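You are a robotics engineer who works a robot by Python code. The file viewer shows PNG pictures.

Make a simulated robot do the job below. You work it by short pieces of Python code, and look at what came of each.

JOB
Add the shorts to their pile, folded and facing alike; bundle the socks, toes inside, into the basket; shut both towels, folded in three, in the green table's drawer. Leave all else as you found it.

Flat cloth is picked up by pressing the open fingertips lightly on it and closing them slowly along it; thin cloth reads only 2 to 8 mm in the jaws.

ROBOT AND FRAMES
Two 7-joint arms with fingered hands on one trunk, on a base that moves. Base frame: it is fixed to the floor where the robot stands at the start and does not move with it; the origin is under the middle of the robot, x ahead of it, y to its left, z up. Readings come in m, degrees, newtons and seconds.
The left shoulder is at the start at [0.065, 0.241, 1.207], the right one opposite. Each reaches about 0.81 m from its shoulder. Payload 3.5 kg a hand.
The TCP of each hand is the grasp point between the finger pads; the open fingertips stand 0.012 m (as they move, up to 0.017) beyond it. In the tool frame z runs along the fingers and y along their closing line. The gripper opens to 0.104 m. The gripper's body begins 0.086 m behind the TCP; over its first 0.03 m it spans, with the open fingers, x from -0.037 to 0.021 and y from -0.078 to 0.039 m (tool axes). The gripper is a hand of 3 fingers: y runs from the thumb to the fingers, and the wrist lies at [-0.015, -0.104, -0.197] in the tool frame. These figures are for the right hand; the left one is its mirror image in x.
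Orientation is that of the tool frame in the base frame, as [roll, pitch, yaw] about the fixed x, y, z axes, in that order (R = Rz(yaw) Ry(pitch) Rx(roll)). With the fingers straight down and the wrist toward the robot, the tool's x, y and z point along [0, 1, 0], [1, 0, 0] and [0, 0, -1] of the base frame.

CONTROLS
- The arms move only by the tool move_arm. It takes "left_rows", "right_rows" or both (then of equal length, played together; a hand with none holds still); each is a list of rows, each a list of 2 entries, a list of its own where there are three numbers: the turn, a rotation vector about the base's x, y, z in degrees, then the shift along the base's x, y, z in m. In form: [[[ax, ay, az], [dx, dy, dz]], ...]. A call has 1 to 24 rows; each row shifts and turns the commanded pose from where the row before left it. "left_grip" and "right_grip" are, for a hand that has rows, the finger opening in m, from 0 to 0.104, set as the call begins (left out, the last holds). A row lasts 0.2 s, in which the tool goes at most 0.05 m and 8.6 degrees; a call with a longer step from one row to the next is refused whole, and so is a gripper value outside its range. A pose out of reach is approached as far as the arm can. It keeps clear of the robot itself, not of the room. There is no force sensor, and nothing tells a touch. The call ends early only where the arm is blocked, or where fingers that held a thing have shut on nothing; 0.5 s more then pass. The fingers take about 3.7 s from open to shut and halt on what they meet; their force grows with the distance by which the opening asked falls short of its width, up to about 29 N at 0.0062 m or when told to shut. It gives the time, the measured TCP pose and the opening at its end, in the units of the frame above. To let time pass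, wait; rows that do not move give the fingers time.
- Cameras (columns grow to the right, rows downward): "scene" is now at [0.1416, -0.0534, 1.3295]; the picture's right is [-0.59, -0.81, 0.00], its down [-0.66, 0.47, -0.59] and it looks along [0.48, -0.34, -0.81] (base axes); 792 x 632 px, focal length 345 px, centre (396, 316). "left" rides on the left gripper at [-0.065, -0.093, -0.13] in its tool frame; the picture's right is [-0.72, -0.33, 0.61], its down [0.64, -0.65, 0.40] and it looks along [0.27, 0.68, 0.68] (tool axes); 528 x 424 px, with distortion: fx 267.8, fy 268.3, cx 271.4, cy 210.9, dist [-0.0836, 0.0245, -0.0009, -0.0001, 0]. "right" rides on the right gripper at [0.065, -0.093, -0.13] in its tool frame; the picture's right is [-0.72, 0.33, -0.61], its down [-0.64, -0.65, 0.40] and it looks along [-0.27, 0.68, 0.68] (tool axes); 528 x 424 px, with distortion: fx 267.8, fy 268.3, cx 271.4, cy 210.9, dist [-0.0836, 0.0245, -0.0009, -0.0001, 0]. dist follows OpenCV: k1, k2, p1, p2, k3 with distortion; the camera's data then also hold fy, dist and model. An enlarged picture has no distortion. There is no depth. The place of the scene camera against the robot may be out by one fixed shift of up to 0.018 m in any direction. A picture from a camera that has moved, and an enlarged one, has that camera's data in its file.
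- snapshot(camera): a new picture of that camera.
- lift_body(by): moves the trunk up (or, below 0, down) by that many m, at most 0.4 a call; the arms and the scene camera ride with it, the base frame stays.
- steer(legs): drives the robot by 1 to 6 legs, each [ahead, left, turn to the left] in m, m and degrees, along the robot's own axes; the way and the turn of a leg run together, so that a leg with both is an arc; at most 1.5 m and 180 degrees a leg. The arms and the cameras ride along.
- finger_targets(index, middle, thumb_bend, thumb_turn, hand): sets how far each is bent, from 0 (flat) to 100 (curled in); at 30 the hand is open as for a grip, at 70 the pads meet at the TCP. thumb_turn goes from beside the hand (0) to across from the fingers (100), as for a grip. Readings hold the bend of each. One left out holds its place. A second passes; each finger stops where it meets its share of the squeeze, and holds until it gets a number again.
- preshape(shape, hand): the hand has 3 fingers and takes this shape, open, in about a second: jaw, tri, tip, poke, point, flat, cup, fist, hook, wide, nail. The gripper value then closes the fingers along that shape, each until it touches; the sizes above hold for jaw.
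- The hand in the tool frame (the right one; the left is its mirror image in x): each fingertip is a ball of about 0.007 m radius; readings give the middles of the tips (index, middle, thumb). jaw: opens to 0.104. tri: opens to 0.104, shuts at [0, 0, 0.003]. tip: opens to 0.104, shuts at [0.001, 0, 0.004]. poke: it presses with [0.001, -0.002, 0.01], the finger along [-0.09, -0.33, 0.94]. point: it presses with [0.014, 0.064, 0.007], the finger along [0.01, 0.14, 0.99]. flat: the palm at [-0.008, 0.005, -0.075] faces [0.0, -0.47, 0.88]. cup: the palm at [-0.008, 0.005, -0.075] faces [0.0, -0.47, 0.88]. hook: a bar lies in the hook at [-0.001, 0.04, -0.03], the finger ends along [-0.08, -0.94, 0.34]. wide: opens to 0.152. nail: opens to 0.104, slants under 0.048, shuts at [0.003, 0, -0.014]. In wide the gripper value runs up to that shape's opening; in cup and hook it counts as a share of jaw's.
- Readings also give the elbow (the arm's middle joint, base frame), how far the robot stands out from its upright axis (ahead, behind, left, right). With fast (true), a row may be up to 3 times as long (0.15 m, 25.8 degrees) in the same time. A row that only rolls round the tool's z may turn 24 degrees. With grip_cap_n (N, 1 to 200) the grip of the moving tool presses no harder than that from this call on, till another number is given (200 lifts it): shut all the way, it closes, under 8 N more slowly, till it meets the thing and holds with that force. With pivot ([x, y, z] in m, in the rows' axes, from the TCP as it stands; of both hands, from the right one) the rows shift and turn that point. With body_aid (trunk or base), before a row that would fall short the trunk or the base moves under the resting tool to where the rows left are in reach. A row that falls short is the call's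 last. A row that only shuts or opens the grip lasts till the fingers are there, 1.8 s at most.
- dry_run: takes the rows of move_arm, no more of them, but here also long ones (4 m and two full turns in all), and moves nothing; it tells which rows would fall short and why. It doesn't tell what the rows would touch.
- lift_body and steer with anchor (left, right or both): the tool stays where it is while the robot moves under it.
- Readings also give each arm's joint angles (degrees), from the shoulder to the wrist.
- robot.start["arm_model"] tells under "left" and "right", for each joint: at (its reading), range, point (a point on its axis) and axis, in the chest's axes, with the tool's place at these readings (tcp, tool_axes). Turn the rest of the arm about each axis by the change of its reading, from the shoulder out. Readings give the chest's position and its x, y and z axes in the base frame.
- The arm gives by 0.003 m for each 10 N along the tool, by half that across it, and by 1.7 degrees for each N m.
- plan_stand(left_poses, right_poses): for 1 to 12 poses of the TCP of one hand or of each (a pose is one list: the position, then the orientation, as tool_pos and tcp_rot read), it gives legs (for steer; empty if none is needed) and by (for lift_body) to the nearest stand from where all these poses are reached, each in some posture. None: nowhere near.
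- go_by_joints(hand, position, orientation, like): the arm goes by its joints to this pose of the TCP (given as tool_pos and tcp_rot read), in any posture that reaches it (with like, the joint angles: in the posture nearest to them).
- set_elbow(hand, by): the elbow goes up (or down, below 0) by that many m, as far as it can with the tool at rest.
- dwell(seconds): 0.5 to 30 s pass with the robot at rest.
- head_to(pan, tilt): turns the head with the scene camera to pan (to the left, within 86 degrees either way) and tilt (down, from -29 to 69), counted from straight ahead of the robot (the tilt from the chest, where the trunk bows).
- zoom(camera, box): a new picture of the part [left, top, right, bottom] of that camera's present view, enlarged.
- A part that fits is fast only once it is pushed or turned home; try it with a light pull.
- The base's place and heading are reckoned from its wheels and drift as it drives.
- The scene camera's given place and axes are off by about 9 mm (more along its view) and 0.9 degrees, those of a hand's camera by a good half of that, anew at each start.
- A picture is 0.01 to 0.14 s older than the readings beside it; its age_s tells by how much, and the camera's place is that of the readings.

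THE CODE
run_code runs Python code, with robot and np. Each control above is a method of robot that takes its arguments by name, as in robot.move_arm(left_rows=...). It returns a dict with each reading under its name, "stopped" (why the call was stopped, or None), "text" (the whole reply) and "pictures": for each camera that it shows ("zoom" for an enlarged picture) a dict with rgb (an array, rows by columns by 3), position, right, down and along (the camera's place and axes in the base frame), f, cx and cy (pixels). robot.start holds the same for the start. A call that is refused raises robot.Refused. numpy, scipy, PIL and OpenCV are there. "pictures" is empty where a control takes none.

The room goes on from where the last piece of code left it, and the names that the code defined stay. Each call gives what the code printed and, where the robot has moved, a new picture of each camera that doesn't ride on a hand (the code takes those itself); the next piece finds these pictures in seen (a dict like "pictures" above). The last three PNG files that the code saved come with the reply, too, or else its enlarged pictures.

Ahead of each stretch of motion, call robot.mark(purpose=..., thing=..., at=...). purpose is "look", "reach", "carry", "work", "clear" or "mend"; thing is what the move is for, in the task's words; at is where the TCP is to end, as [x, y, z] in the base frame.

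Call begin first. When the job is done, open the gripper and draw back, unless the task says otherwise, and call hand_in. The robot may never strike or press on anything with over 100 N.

Request:
begin()

```text
The code runs in /workdir/runs/start0.
time: 0.0
left_tool_pos: [0.4722, -0.0261, 1.1312]
left_tcp_rot: [-180.0, 0.0, 90.0]
left_grip_width: 0.1036
left_shape: jaw
left_bend: [30.0, 30.0, 30.0, 97.0]
left_fingertips: [[-0.0053, 0.058, 0.0037], [0.0112, 0.0587, 0.004], [-0.0002, -0.059, 0.0009]]
left_joint angles: [109.4, 9.8, -79.9, 101.4, 66.9, -99.8, 87.5]
left_elbow: [0.359, 0.264, 1.276]
right_tool_pos: [0.2851, -0.3671, 0.8608]
right_tcp_rot: [-180.0, 0.0, 90.1]
right_grip_width: 0.1036
right_shape: jaw
right_bend: [30.0, 30.0, 30.0, 97.0]
right_fingertips: [[0.0063, 0.0581, 0.0034], [-0.0112, 0.0588, 0.0043], [0.0006, -0.0591, 0.0026]]
right_joint angles: [-45.4, 42.2, 29.3, 143.7, 35.0, -59.4, 22.3]
right_elbow: [-0.09, -0.454, 1.057]
trunk travel left (down, up): [-0.304, 0.45]
robot x, y, heading: [-0.0021, -0.0017, -0.1]
stands out: [0.55, 0.24, 0.32, 0.53]
chest position: [0.0448, -0.0, 1.2097]
chest axes: [[0.9922, 0.0, -0.1244], [0.0, 1.0, 0.0], [0.1244, 0.0, 0.9922]]
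head pan, tilt: [-35.9, 54.0]
at 0 s; pictures: scene
```

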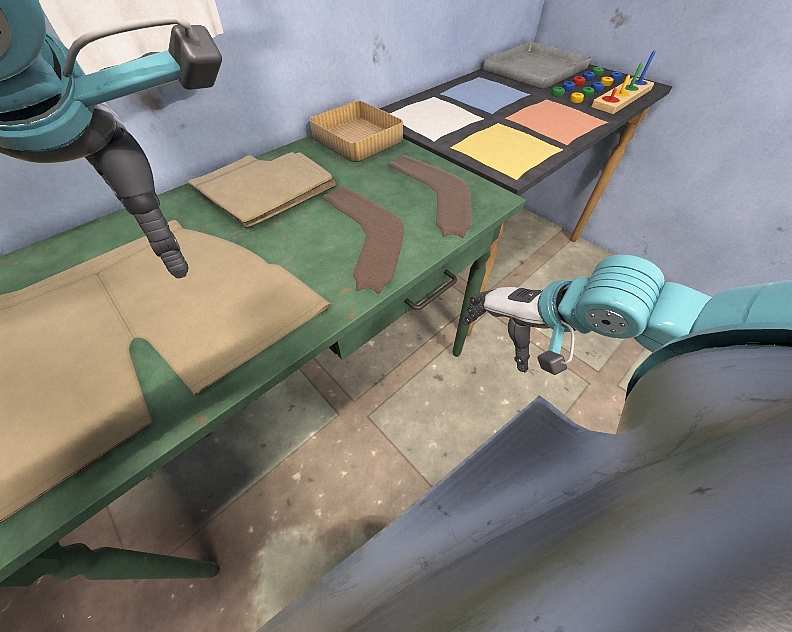

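```python
import json, os
from PIL import Image
print(robot.start.keys())
print(robot.start['text'] if 'text' in robot.start else '')
print(json.dumps(robot.start['arm_model'],default=str))
p=robot.start['pictures']['scene']
print({k:v for k,v in p.items() if k!='rgb'})
P0=p
print([m for m in dir(robot) if not m.startswith('_')])
def save(p,name):
    Image.fromarray(np.asarray(p['rgb']).astype(np.uint8)).save(name)
z=robot.zoom(camera='scene',box=[170,80,490,335])
print({k:v for k,v in z['pictures']['zoom'].items() if k!='rgb'}, z['pictures']['zoom']['rgb'].shape)
Z0=z['pictures']['zoom']
```

```text
dict_keys(['stopped', 'text', 'time', 'left_tool_pos', 'left_tcp_rot', 'left_grip_width', 'left_shape', 'left_bend', 'left_fingertips', 'left_joint angles', 'left_elbow', 'right_tool_pos', 'right_tcp_rot', 'right_grip_width', 'right_shape', 'right_bend', 'right_fingertips', 'right_joint angles', 'right_elbow', 'trunk travel left (down, up)', 'robot x, y, heading', 'stands out', 'chest position', 'chest axes', 'head pan, tilt', 'pictures', 'arm_model'])
time: 0.0
left_tool_pos: [0.4722, -0.0261, 1.1312]
left_tcp_rot: [-180.0, 0.0, 90.0]
left_grip_width: 0.1036
left_shape: jaw
left_bend: [30.0, 30.0, 30.0, 97.0]
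left_fingertips: [[-0.0053, 0.058, 0.0037], [0.0112, 0.0587, 0.004], [-0.0002, -0.059, 0.0009]]
left_joint angles: [109.4, 9.8, -79.9, 101.4, 66.9, -99.8, 87.5]
left_elbow: [0.359, 0.264, 1.276]
right_tool_pos: [0.2851, -0.3671, 0.8608]
right_tcp_rot: [-180.0, 0.0, 90.1]
right_grip_width: 0.1036
right_shape: jaw
right_bend: [30.0, 30.0, 30.0, 97.0]
right_fingertips: [[0.0063, 0.0581, 0.0034], [-0.0112, 0.0588, 0.0043], [0.0006, -0.0591, 0.0026]]
right_joint angles: [-45.4, 42.2, 29.3, 143.7, 35.0, -59.4, 22.3]
right_elbow: [-0.09, -0.454, 1.057]
trunk travel left (down, up): [-0.304, 0.45]
robot x, y, heading: [-0.0021, -0.0017, -0.1]
stands out: [0.55, 0.24, 0.32, 0.53]
chest position: [0.0448, -0.0, 1.2097]
chest axes: [[0.9922, 0.0, -0.1244], [0.0, 1.0, 0.0], [0.1244, 0.0, 0.9922]]
head pan, tilt: [-35.9, 54.0]
{"left": {"at": [109.42, 9.77, -79.87, 101.45, 66.91, -99.78, 87.51], "range": [[-66.0, 170.0], [-23.0, 147.0], [-147.0, 147.0], [2.0, 144.0], [-164.0, 164.0], [-115.0, 115.0], [-172.0, 172.0]], "point": [[0.02, 0.1735, 0.0], [0.02, 0.2405, 0.0], [0.1041, 0.2559, 0.0296], [0.3032, 0.2638, 0.1052], [0.3221, 0.1754, 0.1292], [0.3056, -0.011, 0.158], [0.3439, -0.011, 0.1185]], "axis": [[0.0, -1.0, 0.0], [-0.3325, 0.0, 0.9431], [-0.9294, -0.1697, -0.3276], [0.3554, -0.1733, -0.9185], [0.0873, 0.9845, -0.152], [-0.7167, -0.0439, -0.696], [-0.6967, -0.0001, 0.7174]], "slides": [false, false, false, false, false, false, false], "tcp": [0.4338, -0.0261, -0.0247], "tool_axes": [[-0.0003, 1.0, -0.0002], [0.9922, 0.0004, 0.1246], [0.1246, -0.0002, -0.9922]]}, "right": {"at": [-45.38, 42.24, 29.26, 143.72, 35.03, -59.37, 22.31], "range": [[-66.0, 170.0], [-23.0, 147.0], [-147.0, 147.0], [2.0, 144.0], [-164.0, 164.0], [-115.0, 115.0], [-172.0, 172.0]], "point": [[0.02, -0.1735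, 0.0], [0.02, -0.2405, 0.0], [-0.0277, -0.3013, -0.0471], [-0.1146, -0.4537, -0.1681], [-0.0215, -0.4443, -0.1692], [0.1538, -0.3822, -0.1335], [0.1921, -0.3822, -0.173]], "axis": [[0.0, -1.0, 0.0], [-0.7024, 0.0, 0.7117], [-0.5269, -0.6722, -0.5201], [0.0741, -0.6459, 0.7598], [0.9258, 0.3278, 0.1884], [0.2735, -0.9246, 0.265], [0.6963, 0.0003, -0.7177]], "slides": [false, false, false, false, false, false, false], "tcp": [0.2819, -0.3671, -0.3163], "tool_axes": [[-0.0012, 1.0, -0.0007], [0.9923, 0.0013, 0.1242], [0.1242, -0.0006, -0.9923]]}}
{'position': array([ 0.1416, -0.0534,  1.3295]), 'right': array([-0.5859, -0.8104,  0.    ]), 'down': array([-0.656 ,  0.4743, -0.5871]), 'along': array([ 0.4758, -0.344 , -0.8095]), 'f': 345.1, 'cx': 396.0, 'cy': 316.0, 'age_s': 0.028}
['Refused', 'start']
{'position': array([ 0.1416, -0.0534,  1.3295]), 'right': array([-0.5859, -0.8104,  0.    ]), 'down': array([-0.656 ,  0.4743, -0.5871]), 'along': array([ 0.4758, -0.344 , -0.8095]), 'f': 854.0, 'cx': 559.4, 'cy': 584.5, 'age_s': 0.028} (632, 792, 3)
at 0 s; pictures: 002_zoom.png
```

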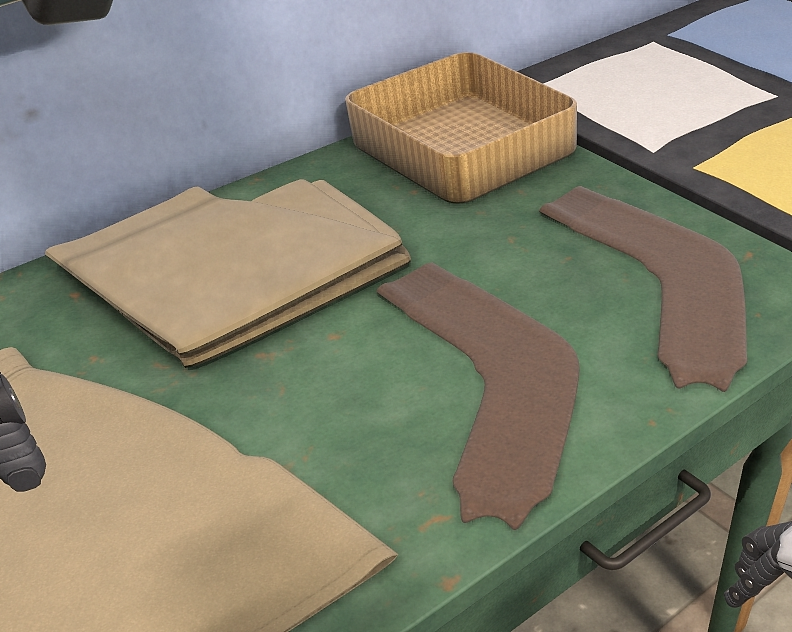

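```python
robot.mark(purpose='look',thing='shorts and towels',at=[0.4722,-0.0261,1.1312])
r=robot.head_to(pan=35,tilt=45)
P1=r['pictures']['scene']
print(r['text'])
print({k:v for k,v in P1.items() if k!='rgb'})
```

```text
Traceback (most recent call last):
  File "code2", line 3, in <module>
    P1=r['pictures']['scene']
       ~~~~~~~~~~~~~^^^^^^^^^
KeyError: 'scene'
at 2 s; pictures: scene
```

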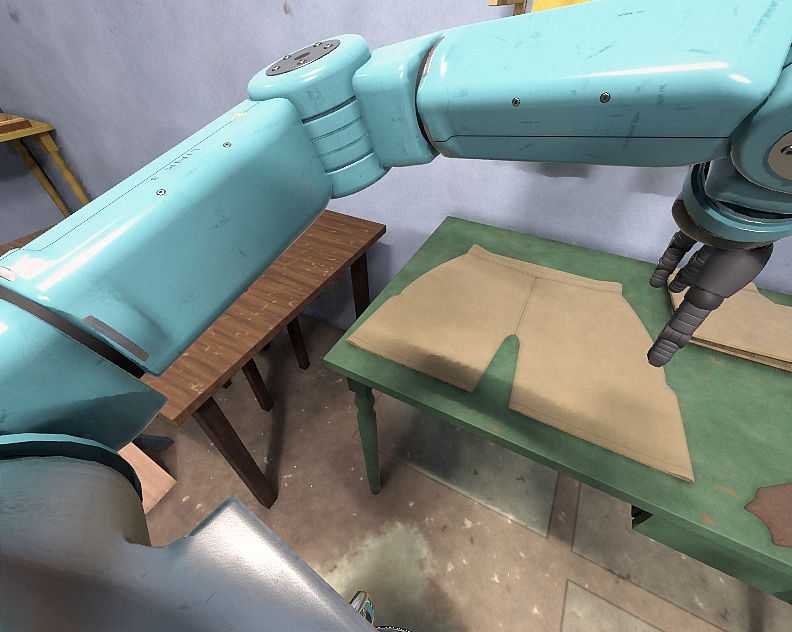

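```python
P1=seen['scene']
print({k:v for k,v in P1.items() if k!='rgb'})
Z1=robot.zoom(camera='scene',box=[330,200,730,520])['pictures']['zoom']
r=robot.head_to(pan=-8,tilt=20)
print(r['text'])
```

```text
{'position': array([0.1521, 0.0591, 1.3448]), 'right': array([ 0.5734, -0.8193,  0.    ]), 'down': array([-0.5796, -0.4057, -0.7067]), 'along': array([ 0.579 ,  0.4052, -0.7075]), 'f': 345.1, 'cx': 396.0, 'cy': 316.0, 'age_s': 0.046}
time: 3.3
left_tool_pos: [0.4722, -0.0261, 1.1312]
left_tcp_rot: [-180.0, 0.0, 90.0]
left_grip_width: 0.1036
left_shape: jaw
left_bend: [30.0, 30.0, 30.0, 97.0]
left_fingertips: [[-0.0053, 0.058, 0.0037], [0.0112, 0.0587, 0.004], [-0.0002, -0.059, 0.0009]]
left_joint angles: [109.4, 9.8, -79.9, 101.4, 66.9, -99.8, 87.5]
left_elbow: [0.359, 0.264, 1.276]
right_tool_pos: [0.2851, -0.3671, 0.8608]
right_tcp_rot: [-180.0, 0.0, 90.1]
right_grip_width: 0.1036
right_shape: jaw
right_bend: [30.0, 30.0, 30.0, 97.0]
right_fingertips: [[0.0063, 0.0581, 0.0034], [-0.0112, 0.0588, 0.0043], [0.0006, -0.0591, 0.0026]]
right_joint angles: [-45.4, 42.2, 29.3, 143.7, 35.0, -59.4, 22.3]
right_elbow: [-0.09, -0.454, 1.057]
trunk travel left (down, up): [-0.304, 0.45]
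robot x, y, heading: [-0.0021, -0.0017, -0.1]
stands out: [0.55, 0.24, 0.32, 0.53]
chest position: [0.0448, -0.0, 1.2097]
chest axes: [[0.9922, 0.0, -0.1244], [0.0, 1.0, 0.0], [0.1244, 0.0, 0.9922]]
head pan, tilt: [-8.0, 19.9]
at 3 s; pictures: scene, 005_zoom.png
```

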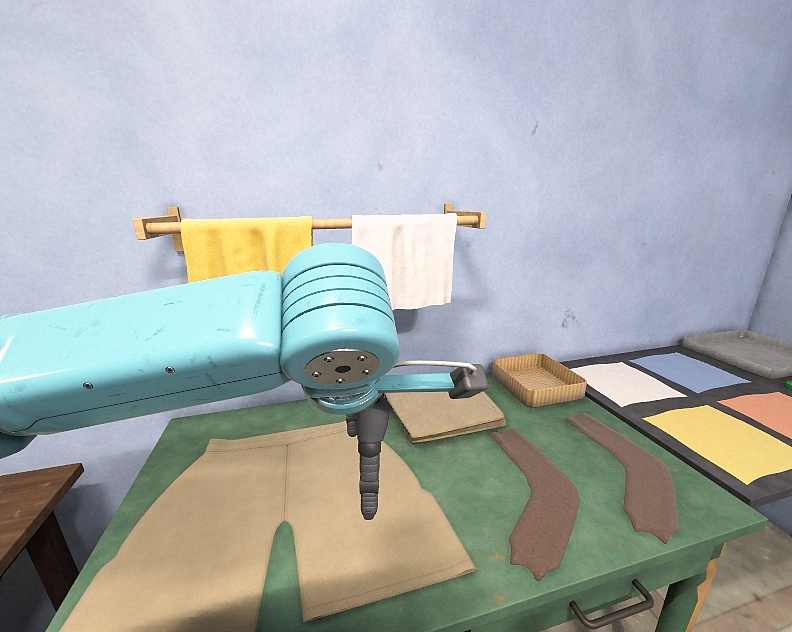

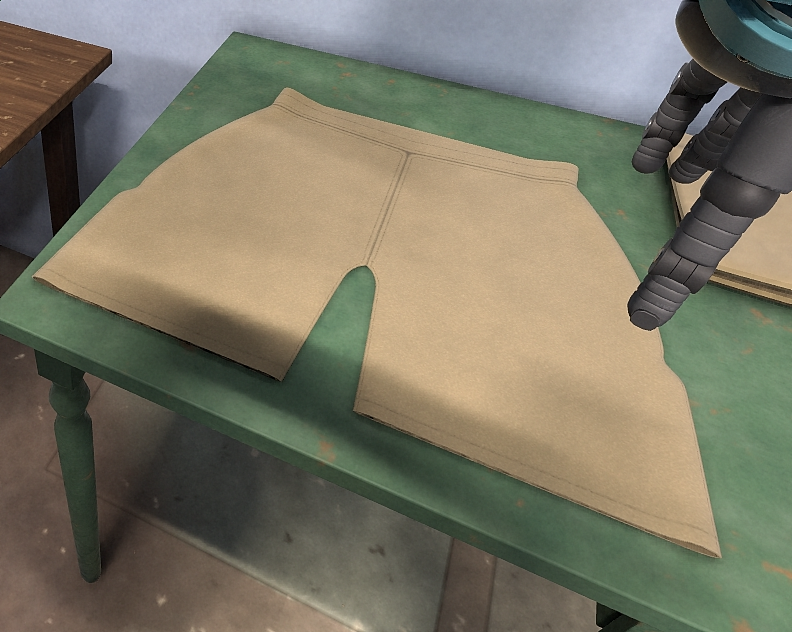

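```python
P2=seen['scene']
print({k:v for k,v in P2.items() if k!='rgb'})
L0=robot.snapshot(camera='left')['pictures']['left']
R0=robot.snapshot(camera='right')['pictures']['right']
print({k:v for k,v in L0.items() if k!='rgb'})
print({k:v for k,v in R0.items() if k!='rgb'})
save(L0,'L0.png');save(R0,'R0.png')
Z2=robot.zoom(camera='scene',box=[120,150,510,400])['pictures']['zoom']
save(Z2,'Z2.png')
```

```text
{'position': array([ 0.1886, -0.0171,  1.3949]), 'right': array([-0.1395, -0.9902,  0.    ]), 'down': array([-0.3374,  0.0475, -0.9402]), 'along': array([ 0.931 , -0.1312, -0.3407]), 'f': 345.1, 'cx': 396.0, 'cy': 316.0, 'age_s': 0.044}
{'position': array([ 0.3796, -0.0912,  1.2611]), 'right': array([-0.3262, -0.7197, -0.6129]), 'down': array([-0.6536,  0.6401, -0.4039]), 'along': array([ 0.6829,  0.2688, -0.6792]), 'f': 267.8, 'cx': 271.4, 'cy': 210.9, 'fy': 268.3, 'dist': array([-0.0836,  0.0245, -0.0009, -0.0001,  0.    ]), 'model': 'radial', 'age_s': 0.041}
{'position': array([ 0.1919, -0.3025,  0.9912]), 'right': array([ 0.328 , -0.7182,  0.6137]), 'down': array([-0.6522, -0.6421, -0.4029]), 'along': array([ 0.6833, -0.2681, -0.679 ]), 'f': 267.8, 'cx': 271.4, 'cy': 210.9, 'fy': 268.3, 'dist': array([-0.0836,  0.0245, -0.0009, -0.0001,  0.    ]), 'model': 'radial', 'age_s': 0.052}
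at 3 s; pictures: L0.png, R0.png, Z2.png
```

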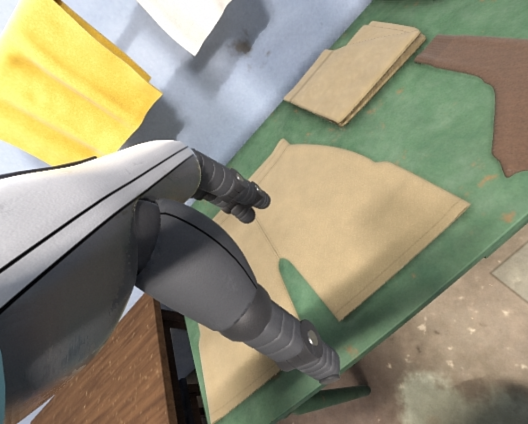

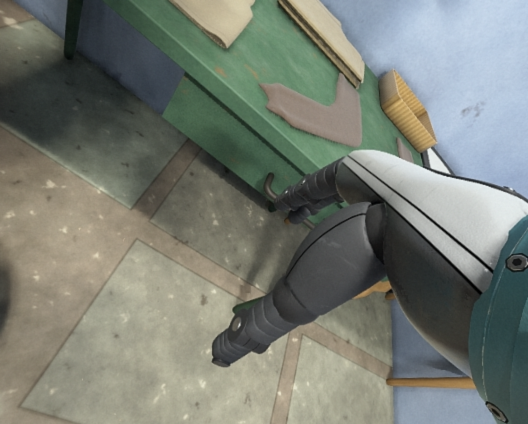

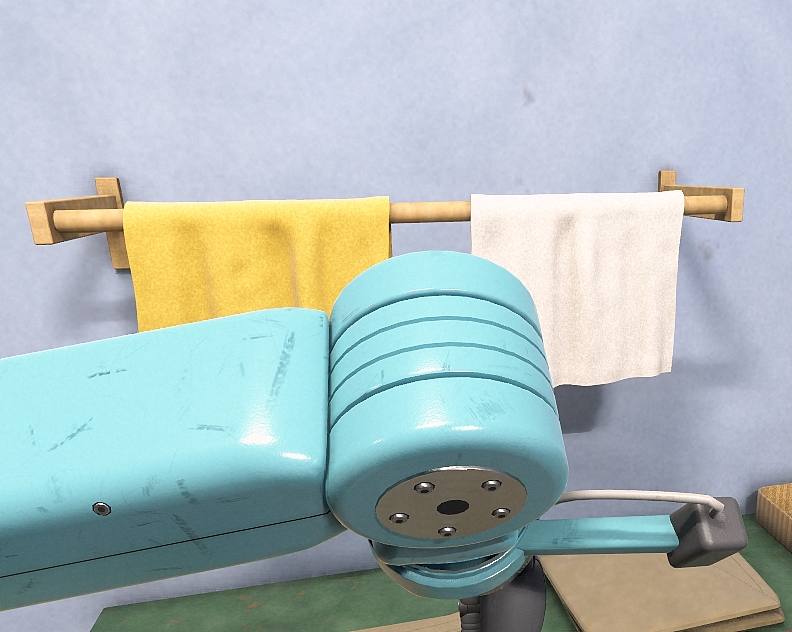

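```python
import cv2
from scipy.spatial.transform import Rotation as Rot
np.set_printoptions(precision=4,suppress=True,linewidth=160)
def ray(p,u,v):
    if 'dist' in p and p.get('dist') is not None:
        K=np.array([[p['f'],0,p['cx']],[0,p.get('fy',p['f']),p['cy']],[0,0,1.]])
        x,y=cv2.undistortPoints(np.array([[[u,v]]],float),K,np.array(p['dist'],float))[0,0]
    else:
        x=(u-p['cx'])/p['f'];y=(v-p['cy'])/p['f']
    d=np.array(p['along'])+x*np.array(p['right'])+y*np.array(p['down'])
    return np.array(p['position'],float),d/np.linalg.norm(d)
def onz(p,u,v,z):
    o,d=ray(p,u,v);return o+d*(z-o[2])/d[2]
def onx(p,u,v,x):
    o,d=ray(p,u,v);return o+d*(x-o[0])/d[0]
def tri(*obs):
    A=np.zeros((3,3));b=np.zeros(3);rs=[]
    for p,u,v in obs:
        o,d=ray(p,u,v);M=np.eye(3)-np.outer(d,d);A+=M;b+=M@o;rs.append((o,M))
    X=np.linalg.solve(A,b)
    return X,np.array([np.linalg.norm(M@(X-o)) for o,M in rs])
def proj(p,X):
    X=np.asarray(X,float);D=X-np.array(p['position'])
    zc=D@np.array(p['along']);x=D@np.array(p['right'])/zc;y=D@np.array(p['down'])/zc
    if 'dist' in p and p.get('dist') is not None:
        k1,k2,p1,p2,k3=p['dist'];r2=x*x+y*y;s=1+k1*r2+k2*r2**2+k3*r2**3
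        x,y=x*s+2*p1*x*y+p2*(r2+2*x*x),y*s+p1*(r2+2*y*y)+2*p2*x*y
    u=p['cx']+p['f']*x;v=p['cy']+p.get('fy',p['f'])*y
    u=np.where(zc>0.01,u,-1e4);v=np.where(zc>0.01,v,-1e4)
    return np.stack([u,v],-1)
def ortho(p,z,x0,x1,y0,y1,res=0.001,name=None,grid=0.05,pts=None):
    # up = +x, left = +y
    xs=np.arange(x1,x0,-res);ys=np.arange(y1,y0,-res)
    Xg,Yg=np.meshgrid(xs,ys,indexing='ij')
    uv=proj(p,np.stack([Xg,Yg,np.full_like(Xg,z)],-1)).astype(np.float32)
    im=cv2.remap(np.asarray(p['rgb']).astype(np.uint8),uv[...,0],uv[...,1],cv2.INTER_CUBIC).copy()
    if grid:
        ov=im.copy()
        for gx in np.arange(np.ceil(x0/grid)*grid,x1,grid):
            r_=int(round((x1-gx)/res));cv2.line(ov,(0,r_),(im.shape[1],r_),(255,255,255),1)
        for gy in np.arange(np.ceil(y0/grid)*grid,y1,grid):
            c=int(round((y1-gy)/res));cv2.line(ov,(c,0),(c,im.shape[0]),(255,255,255),1)
        im=cv2.addWeighted(im,0.75,ov,0.25,0)
        for gx in np.arange(np.ceil(x0/grid)*grid,x1,grid):
            r_=int(round((x1-gx)/res));cv2.putText(im,'%.2f'%gx,(2,r_-2),cv2.FONT_HERSHEY_SIMPLEX,0.38,(255,0,0),1,cv2.LINE_AA)
        for gy in np.arange(np.ceil(y0/grid)*grid,y1,grid):
            c=int(round((y1-gy)/res));cv2.putText(im,'%.2f'%gy,(c-14,11),cv2.FONT_HERSHEY_SIMPLEX,0.36,(255,0,0),1,cv2.LINE_AA)
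    if pts is not None:
        for q in pts: cv2.circle(im,(int(round((y1-q[1])/res)),int(round((x1-q[0])/res))),3,(0,0,255),1)
    if name: Image.fromarray(im).save(name)
    return im
print('hem right outer',tri((P0,331,304),(P1,694,481),(P2,475,571),(L0,471,205)))
print('hem right inner',tri((P0,195,394),(P1,509,408),(P2,304,621),(L0,339,321)))
print('crotch',tri((P0,136,338),(P1,513,335),(P2,286,521),(L0,283,258)))
print('waist right',tri((P0,176,220),(P1,621,284),(L0,281,139)))
print('pile near-left',tri((P0,245,227),(P2,414,443),(L0,342,126)))
print('sock toe',tri((P0,358,291),(P2,511,564),(L0,507,176),(R0,261,84)))
print('white towel bottom right',tri((P2,450,302),(L0,196,55)))
```

```text
hem right outer (array([ 0.5603, -0.2024,  0.7989]), array([0.0108, 0.0075, 0.0019, 0.0118]))
hem right inner (array([0.5348, 0.0777, 0.7825]), array([0.0071, 0.0014, 0.0051, 0.0017]))
crotch (array([0.7459, 0.1428, 0.7466]), array([0.0083, 0.0006, 0.0067, 0.002 ]))
waist right (array([ 1.1375, -0.0241,  0.7176]), array([0.014 , 0.0063, 0.0116]))
pile near-left (array([ 0.9526, -0.1706,  0.743 ]), array([0.0175, 0.0052, 0.015 ]))
sock toe (array([ 0.5627, -0.2709,  0.7947]), array([0.016 , 0.0049, 0.0104, 0.0067]))
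white towel bottom right (array([ 0.4531, -0.0939,  1.2761]), array([0.0316, 0.0316]))
at 3 s; pictures: none, as the robot has not moved
```

```python
ims=[ortho(p,0.78,0.4,1.2,-0.9,0.7,res=0.002,grid=0.1) for p in (P0,P1,P2,L0)]
Image.fromarray(np.vstack([np.hstack(ims[:2]),np.hstack(ims[2:])])).save('o.png')
Z3=robot.zoom(camera='scene',box=[370,340,600,524])['pictures']['zoom']
save(Z3,'Z3.png')
ZL=robot.zoom(camera='left',box=[265,0,465,160])['pictures']['zoom']
save(ZL,'ZL.png')
```

```text
at 3 s; pictures: o.png, Z3.png, ZL.png
```

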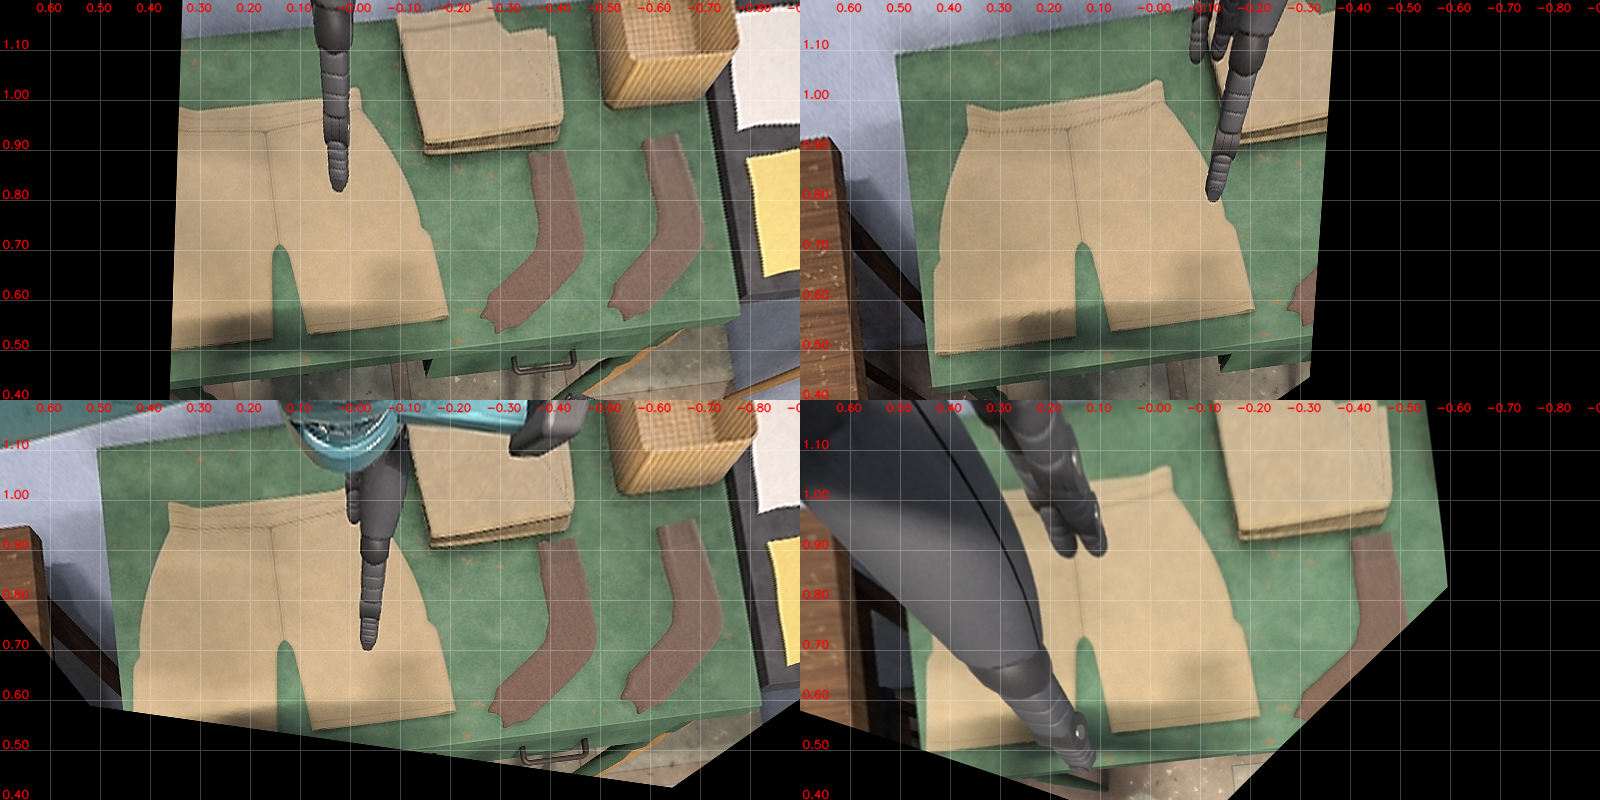

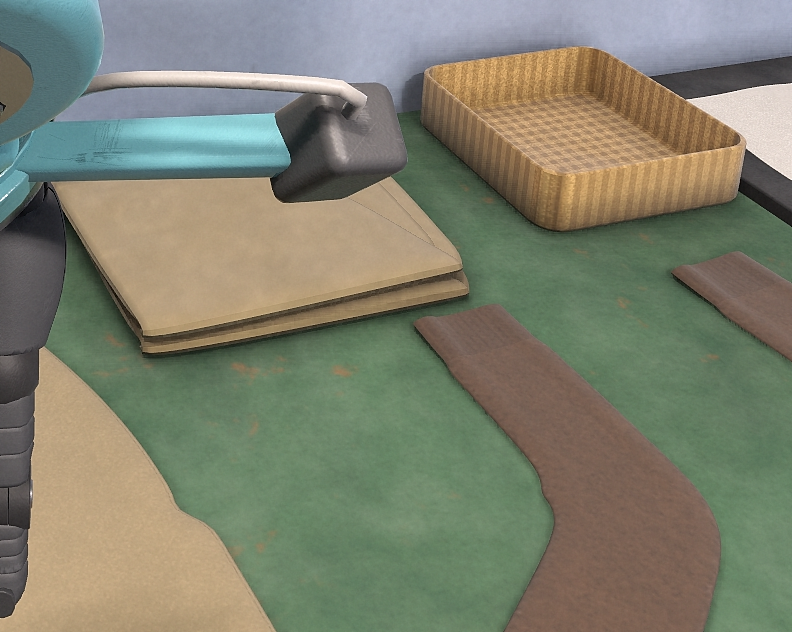

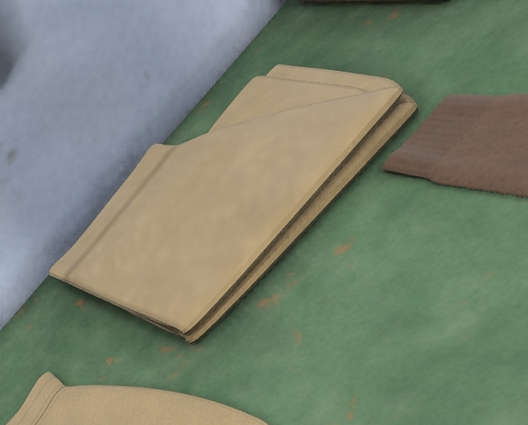

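```python
def snap(cam): return robot.snapshot(camera=cam)['pictures'][cam]
def zoom(cam,box): return robot.zoom(camera=cam,box=[float(b) for b in box])['pictures']['zoom']
def tiles(cam,n=3,box=None):
    W,H=(792,632) if cam=='scene' else (528,424)
    l,t,r_,b=box if box is not None else (0,0,W,H)
    w=W/n;h=H/n
    nx=max(1,int(np.ceil((r_-l-w)/(0.9*w)))+1);ny=max(1,int(np.ceil((b-t-h)/(0.9*h)))+1)
    out=[]
    for cx in (np.linspace(l,r_-w,nx) if nx>1 else [np.clip((l+r_-w)/2,0,W-w)]):
        for cy in (np.linspace(t,b-h,ny) if ny>1 else [np.clip((t+b-h)/2,0,H-h)]):
            out.append(zoom(cam,[cx,cy,cx+w,cy+h]))
    return out
import time
t=time.time()
T2=tiles('scene',3,(40,340,792,632));print(len(T2),time.time()-t)
TL0=tiles('left',3);print(len(TL0),time.time()-t)
TR0=tiles('right',3,(100,0,460,240));print(len(TR0),time.time()-t)
for k in (TL0[0],TL0[5],TR0[0]): print({a:b for a,b in k.items() if a!='rgb'},k['rgb'].shape)
save(TR0[2],'a.png');save(TR0[3],'b.png');save(TL0[4],'c.png')
```

```text
8 3.43206787109375
16 7.512546062469482
6 9.060456275939941
{'position': array([ 0.3796, -0.0912,  1.2611]), 'right': array([-0.3262, -0.7197, -0.6129]), 'down': array([-0.6536,  0.6401, -0.4039]), 'along': array([ 0.6829,  0.2688, -0.6792]), 'f': 726.7, 'cx': 790.7, 'cy': 614.0, 'age_s': 0.041} (425, 528, 3)
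{'position': array([ 0.3796, -0.0912,  1.2611]), 'right': array([-0.3262, -0.7197, -0.6129]), 'down': array([-0.6536,  0.6401, -0.4039]), 'along': array([ 0.6829,  0.2688, -0.6792]), 'f': 775.1, 'cx': 463.6, 'cy': 350.6, 'age_s': 0.041} (425, 528, 3)
{'position': array([ 0.1919, -0.3025,  0.9912]), 'right': array([ 0.328 , -0.7182,  0.6137]), 'down': array([-0.6522, -0.6421, -0.4029]), 'along': array([ 0.6833, -0.2681, -0.679 ]), 'f': 736.8, 'cx': 508.7, 'cy': 616.8, 'age_s': 0.052} (425, 528, 3)
at 3 s; pictures: a.png, b.png, c.png
```

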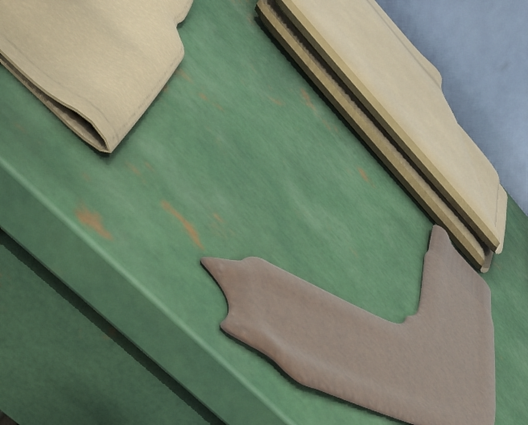

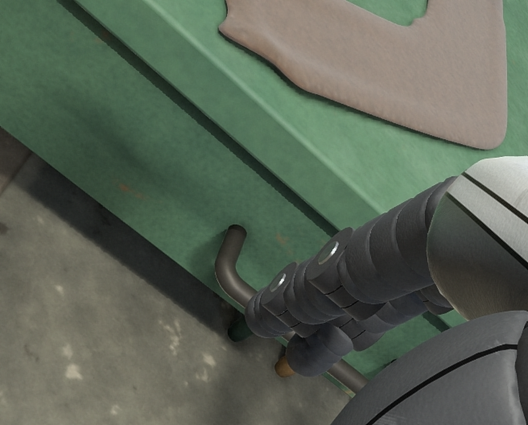

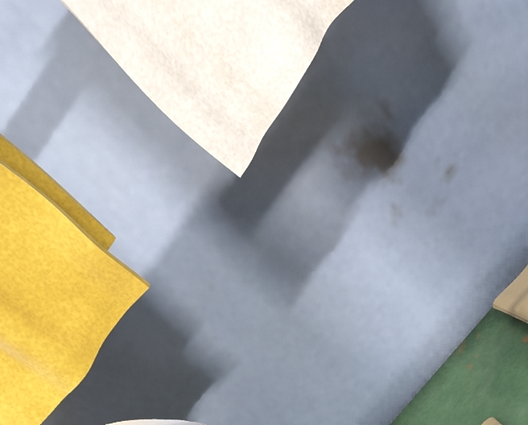

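```python
def mosaic(ps,z,x0,x1,y0,y1,res=0.001):
    xs=np.arange(x1,x0,-res);ys=np.arange(y1,y0,-res)
    Xg,Yg=np.meshgrid(xs,ys,indexing='ij');G=np.stack([Xg,Yg,np.full_like(Xg,z)],-1)
    out=np.zeros(Xg.shape+(3,),np.uint8);best=np.zeros(Xg.shape)
    for p in ps:
        uv=proj(p,G).astype(np.float32);H,W=p['rgb'].shape[:2]
        m=np.minimum(np.minimum(uv[...,0],W-1-uv[...,0]),np.minimum(uv[...,1],H-1-uv[...,1]))
        sc=np.where(m>1,p['f']+m*0.5,0)
        im=cv2.remap(np.asarray(p['rgb']).astype(np.uint8),uv[...,0],uv[...,1],cv2.INTER_CUBIC)
        k=sc>best;out[k]=im[k];best[k]=sc[k]
    return out
BX=(0.4,1.25,-0.9,0.6);zt=0.79
views={'P0':[P0,Z0],'P1':[P1,Z1],'P2':[P2]+T2,'L0':[L0]+TL0,'R0':[R0]+TR0}
M={k:mosaic(v,zt,*BX) for k,v in views.items()}
def green(im):
    f=im.astype(float);return cv2.erode(((f[...,1]>f[...,0]*1.0)&(f[...,1]>f[...,2]*1.05)).astype(np.uint8),np.ones((3,3)))
def feat(im):
    f=im.astype(np.float32)+5;g=np.log(f[...,0])*1.0-0.5*np.log(f[...,1])
    g=cv2.GaussianBlur(g,(0,0),1.5)-cv2.GaussianBlur(g,(0,0),10)
    return g
F={k:feat(v) for k,v in M.items()}
Gm={k:cv2.morphologyEx(green(v),cv2.MORPH_CLOSE,np.ones((25,25))) for k,v in M.items()}
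def match(a,b,hw=25,sr=55,step=30):
    res=[]
    H,W=F[a].shape
    for r_ in range(hw+sr,H-hw-sr,step):
        for c in range(hw+sr,W-hw-sr,step):
            if Gm[a][r_-hw-5:r_+hw+6,c-hw-5:c+hw+6].min()==0: continue
            t=F[a][r_-hw:r_+hw+1,c-hw:c+hw+1];s=F[b][r_-hw-sr:r_+hw+sr+1,c-hw-sr:c+hw+sr+1]
            m=cv2.matchTemplate(s,t,cv2.TM_CCOEFF_NORMED);_,mx,_,l=cv2.minMaxLoc(m)
            if mx>0.7 and 0<l[0]<2*sr and 0<l[1]<2*sr: res.append((r_,c,r_+l[1]-sr,c+l[0]-sr,mx))
    return np.array(res)
MM={}
for a,b in [('P0','P2'),('P1','P2'),('P0','P1'),('L0','P2'),('L0','P0'),('L0','P1'),('R0','P0'),('R0','P2'),('R0','L0')]:
    MM[a,b]=match(a,b,hw=20,step=15);print(a,b,len(MM[a,b]))
Image.fromarray(M['P2']).save('a.png');Image.fromarray(M['L0']).save('b.png');Image.fromarray(M['P0']).save('c.png')
```

```text
P0 P2 435
P1 P2 301
P0 P1 265
L0 P2 218
L0 P0 231
L0 P1 232
R0 P0 298
R0 P2 283
R0 L0 223
at 3 s; pictures: a.png, b.png, c.png
```

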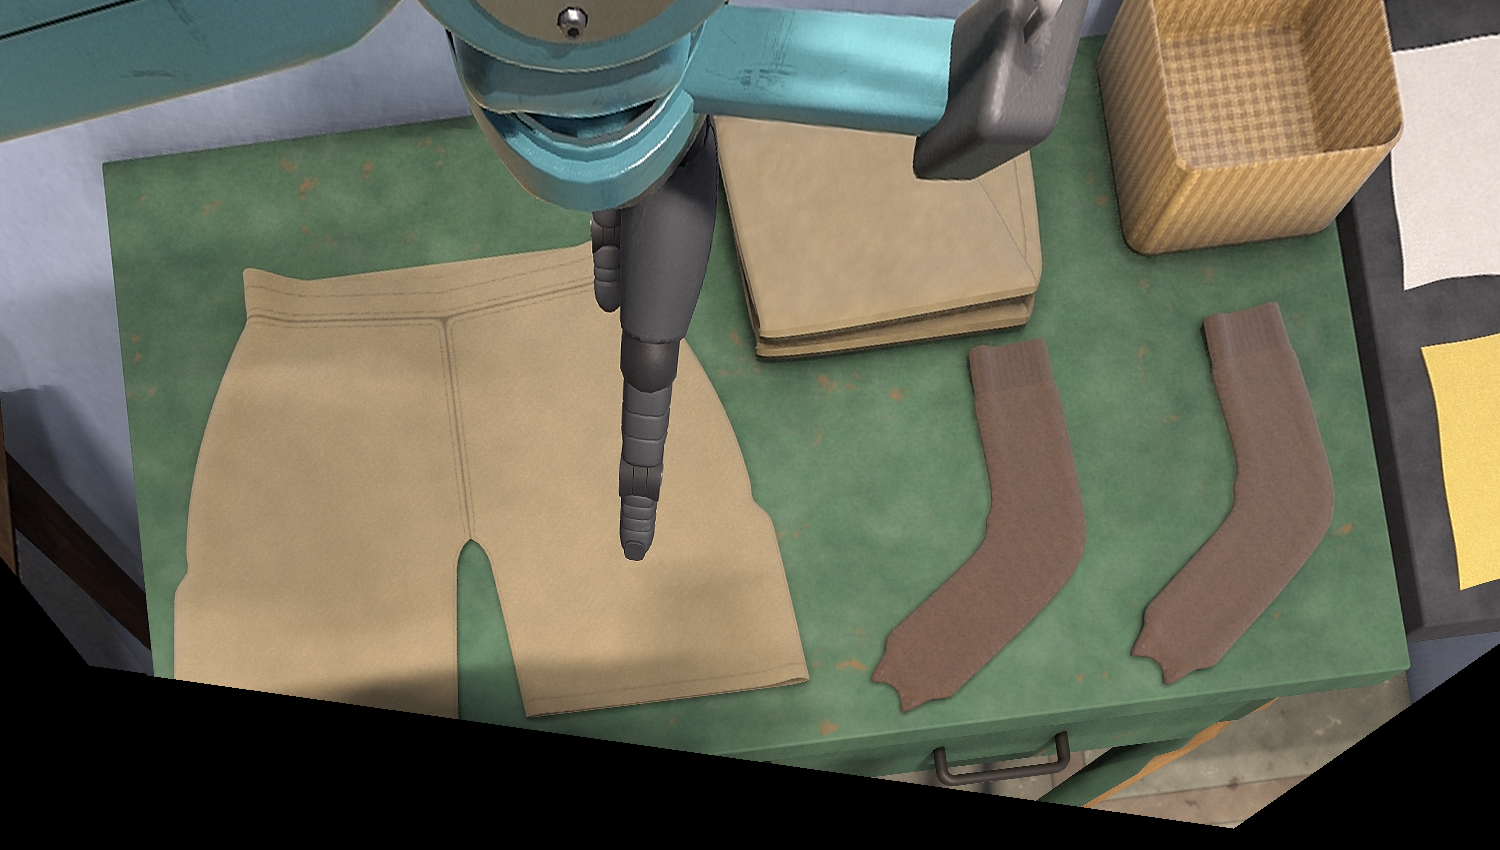

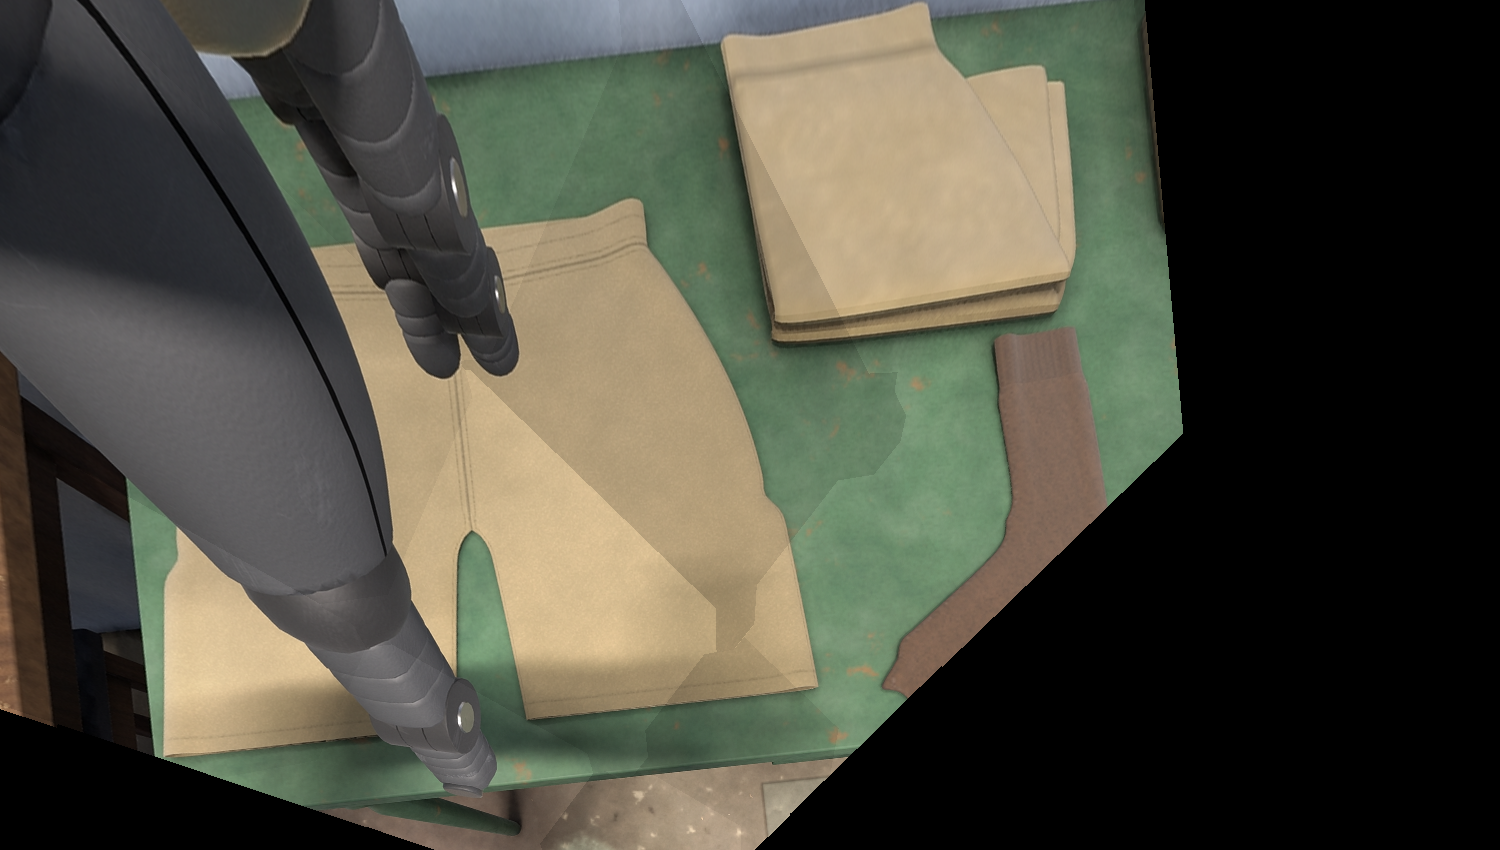

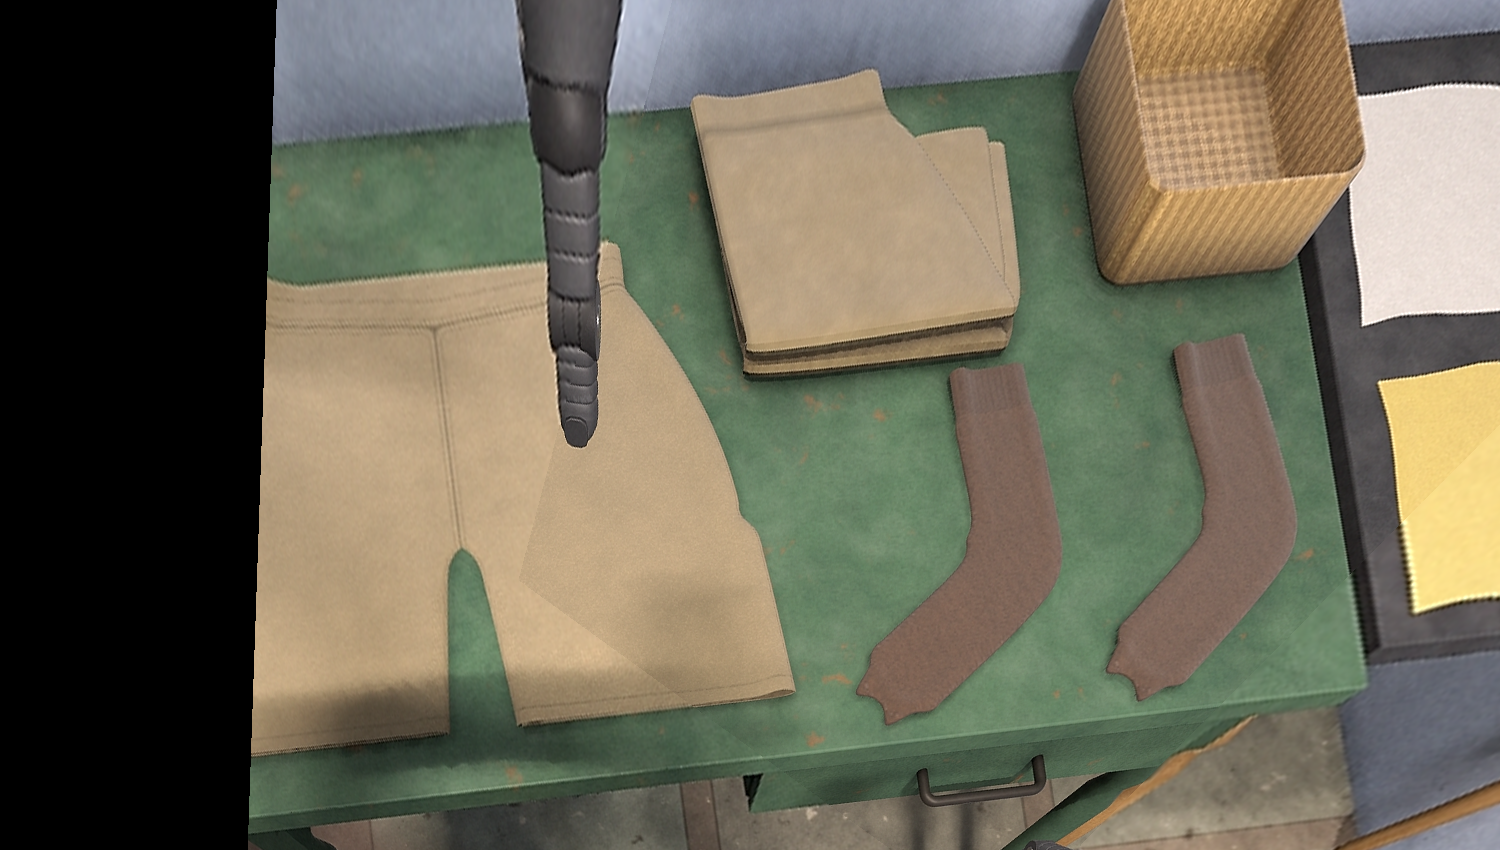

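```python
from scipy.optimize import least_squares
base={'P0':P0,'P1':P1,'P2':P2,'L0':L0,'R0':R0};camof={'P0':'scene','P1':'scene','P2':'scene','L0':'left','R0':'right'}
CAL={'scene':np.zeros(6),'left':np.zeros(6),'right':np.zeros(6),'shift':np.zeros(3)}
def corr(p,cam,cal=None):
    cal=cal or CAL
    c=cal[cam];A=np.stack([p['right'],p['down'],p['along']],1).astype(float)
    u,_,vt=np.linalg.svd(A);A=u@vt
    A2=A@Rot.from_rotvec(c[:3]).as_matrix()
    q=dict(p);q['right'],q['down'],q['along']=A2.T
    q['position']=np.array(p['position'])+A@c[3:]+(cal['shift'] if cam=='scene' else 0)
    return q
OBS=[]
for (a,b),m in MM.items():
    for r1,c1,r2,c2,s in m:
        X1=np.array([BX[1]-r1*0.001,BX[3]-c1*0.001,zt]);X2=np.array([BX[1]-r2*0.001,BX[3]-c2*0.001,zt])
        OBS.append((a,b,X1,X2))
def camdir(p,X):
    A=np.stack([p['right'],p['down'],p['along']],1);return (X-p['position'])@A
groups={}
for (a,b),m in MM.items():
    X1=np.stack([BX[1]-m[:,0]*0.001,BX[3]-m[:,1]*0.001,np.full(len(m),zt)],1);X2=np.stack([BX[1]-m[:,2]*0.001,BX[3]-m[:,3]*0.001,np.full(len(m),zt)],1)
    groups[a,b]=(camdir(base[a],X1),camdir(base[b],X2))
def unpack(x): return {'scene':x[0:6],'left':x[6:12],'right':x[12:18],'shift':x[18:21]},x[21]
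def hit(p,D,z):
    d=D@np.stack([p['right'],p['down'],p['along']],0);return p['position']+d*((z-p['position'][2])/d[:,2])[:,None]
sig=np.array([0.01]*3+[0.005,0.005,0.009]+([0.006]*3+[0.003,0.003,0.005])*2+[0.008]*3)
def resid(x,raw=False):
    cal,z=unpack(x);out=[]
    for (a,b),(D1,D2) in groups.items():
        e=(hit(corr(base[a],camof[a],cal),D1,z)-hit(corr(base[b],camof[b],cal),D2,z))[:,:2]
        out.append(e.ravel()/0.001)
    if raw: return out
    e=np.concatenate(out);e=np.sign(e)*np.sqrt(np.log1p(e*e))
    return np.concatenate([e*0.4,x[:21]/sig])
x0=np.zeros(22);x0[21]=0.8
for sc in (20,5):
    def rs(x):
        e=np.concatenate(resid(x,True))/sc;e=np.sign(e)*np.sqrt(np.log1p(e*e))*sc
        return np.concatenate([e*0.4,x[:21]/sig])
    x0=least_squares(rs,x0,x_scale=0.01).x
s=least_squares(resid,x0,x_scale=0.01)
cal,z=unpack(s.x);print({k:(np.r_[np.degrees(v[:3]),v[3:]*1000] if len(v)==6 else v*1000) for k,v in cal.items()},z)
for k,e in zip(groups,resid(s.x,True)): print(k,np.median(np.abs(e)),np.mean(np.abs(e)<2))
cov=np.linalg.inv(s.jac.T@s.jac);print(np.sqrt(np.diag(cov)))
```

```text
{'scene': array([  1.7065,   0.4238,   0.814 ,   0.0546,   0.6982, -20.7165]), 'left': array([-0.2202, -0.4164, -0.046 ,  1.9539, -0.0641,  5.2935]), 'right': array([ 0.1676,  0.2261,  0.0199,  1.0411, -2.2437, -9.9791]), 'shift': array([ -0.3773,  -5.1715, -10.7158])} 0.803874417837086
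('P0', 'P2') 0.40279741274373837 0.9390804597701149
('P1', 'P2') 0.3254806650594966 0.9269102990033222
('P0', 'P1') 0.4755126597790066 0.8981132075471698
('L0', 'P2') 0.36802139284619617 0.9518348623853211
('L0', 'P0') 0.5186561810490709 0.9588744588744589
('L0', 'P1') 0.3920688097652919 0.9331896551724138
('R0', 'P0') 0.4094046275660568 0.8708053691275168
('R0', 'P2') 0.35170734158530836 0.9081272084805654
('R0', 'L0') 0.3714919325221444 0.8295964125560538
[0.0003 0.0002 0.0001 0.0003 0.0004 0.001  0.0009 0.001  0.0008 0.0026 0.0023 0.0032 0.0007 0.0008 0.0007 0.0022 0.0028 0.0033 0.0031 0.0028 0.0035 0.0047]
at 3 s; pictures: none, as the robot has not moved
```

```python
CAL.update(cal);ZT=z
def toolR(rpy): return Rot.from_euler('xyz',rpy,degrees=True).as_matrix()
S=robot.start
def tips(S,h): return np.array(S[h+'_tool_pos'])+np.array(S[h+'_fingertips'])@toolR(S[h+'_tcp_rot']).T
def draw(p,X,rad=0.007,col=(255,0,0)):
    im=np.asarray(p['rgb']).astype(np.uint8).copy()
    for x in X:
        uv=proj(p,x);d=(x-p['position'])@p['along']
        if d>0.02: cv2.circle(im,(int(uv[0]*16),int(uv[1]*16)),int(16*rad*p['f']/d),col,1,cv2.LINE_AA,4)
    return im
TP=np.vstack([tips(S,'left'),tips(S,'right')])
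a=draw(corr(Z1,'scene'),TP);b=draw(corr(P0,'scene'),TP)
Image.fromarray(np.hstack([a,b])).save('a.png')
ZZ=[zoom('left',[170,130,300,234]),zoom('left',[255,300,385,404]),zoom('right',[230,150,360,254]),zoom('right',[170,290,300,394])]
ims=[draw(corr(q,c),TP)[:420,:520] for q,c in zip(ZZ,['left','left','right','right'])]
Image.fromarray(np.vstack([np.hstack(ims[:2]),np.hstack(ims[2:])])).save('b.png')
cP0,cP1,cP2,cL0,cR0=[corr(base[k],camof[k]) for k in base]
print('table FL',onz(cP1,324,360,ZT),'BL',onz(cP1,449,216,ZT),onz(cP2,171,418,ZT),'FR',onz(cP0,525,199,ZT),onz(cP2,767,520,ZT))
```

```text
table FL [0.4267 0.4195 0.8039] BL [1.1131 0.4961 0.8039] [1.1167 0.5023 0.8039] FR [ 0.5678 -0.7994  0.8039] [ 0.563  -0.7936  0.8039]
at 3 s; pictures: a.png, b.png
```

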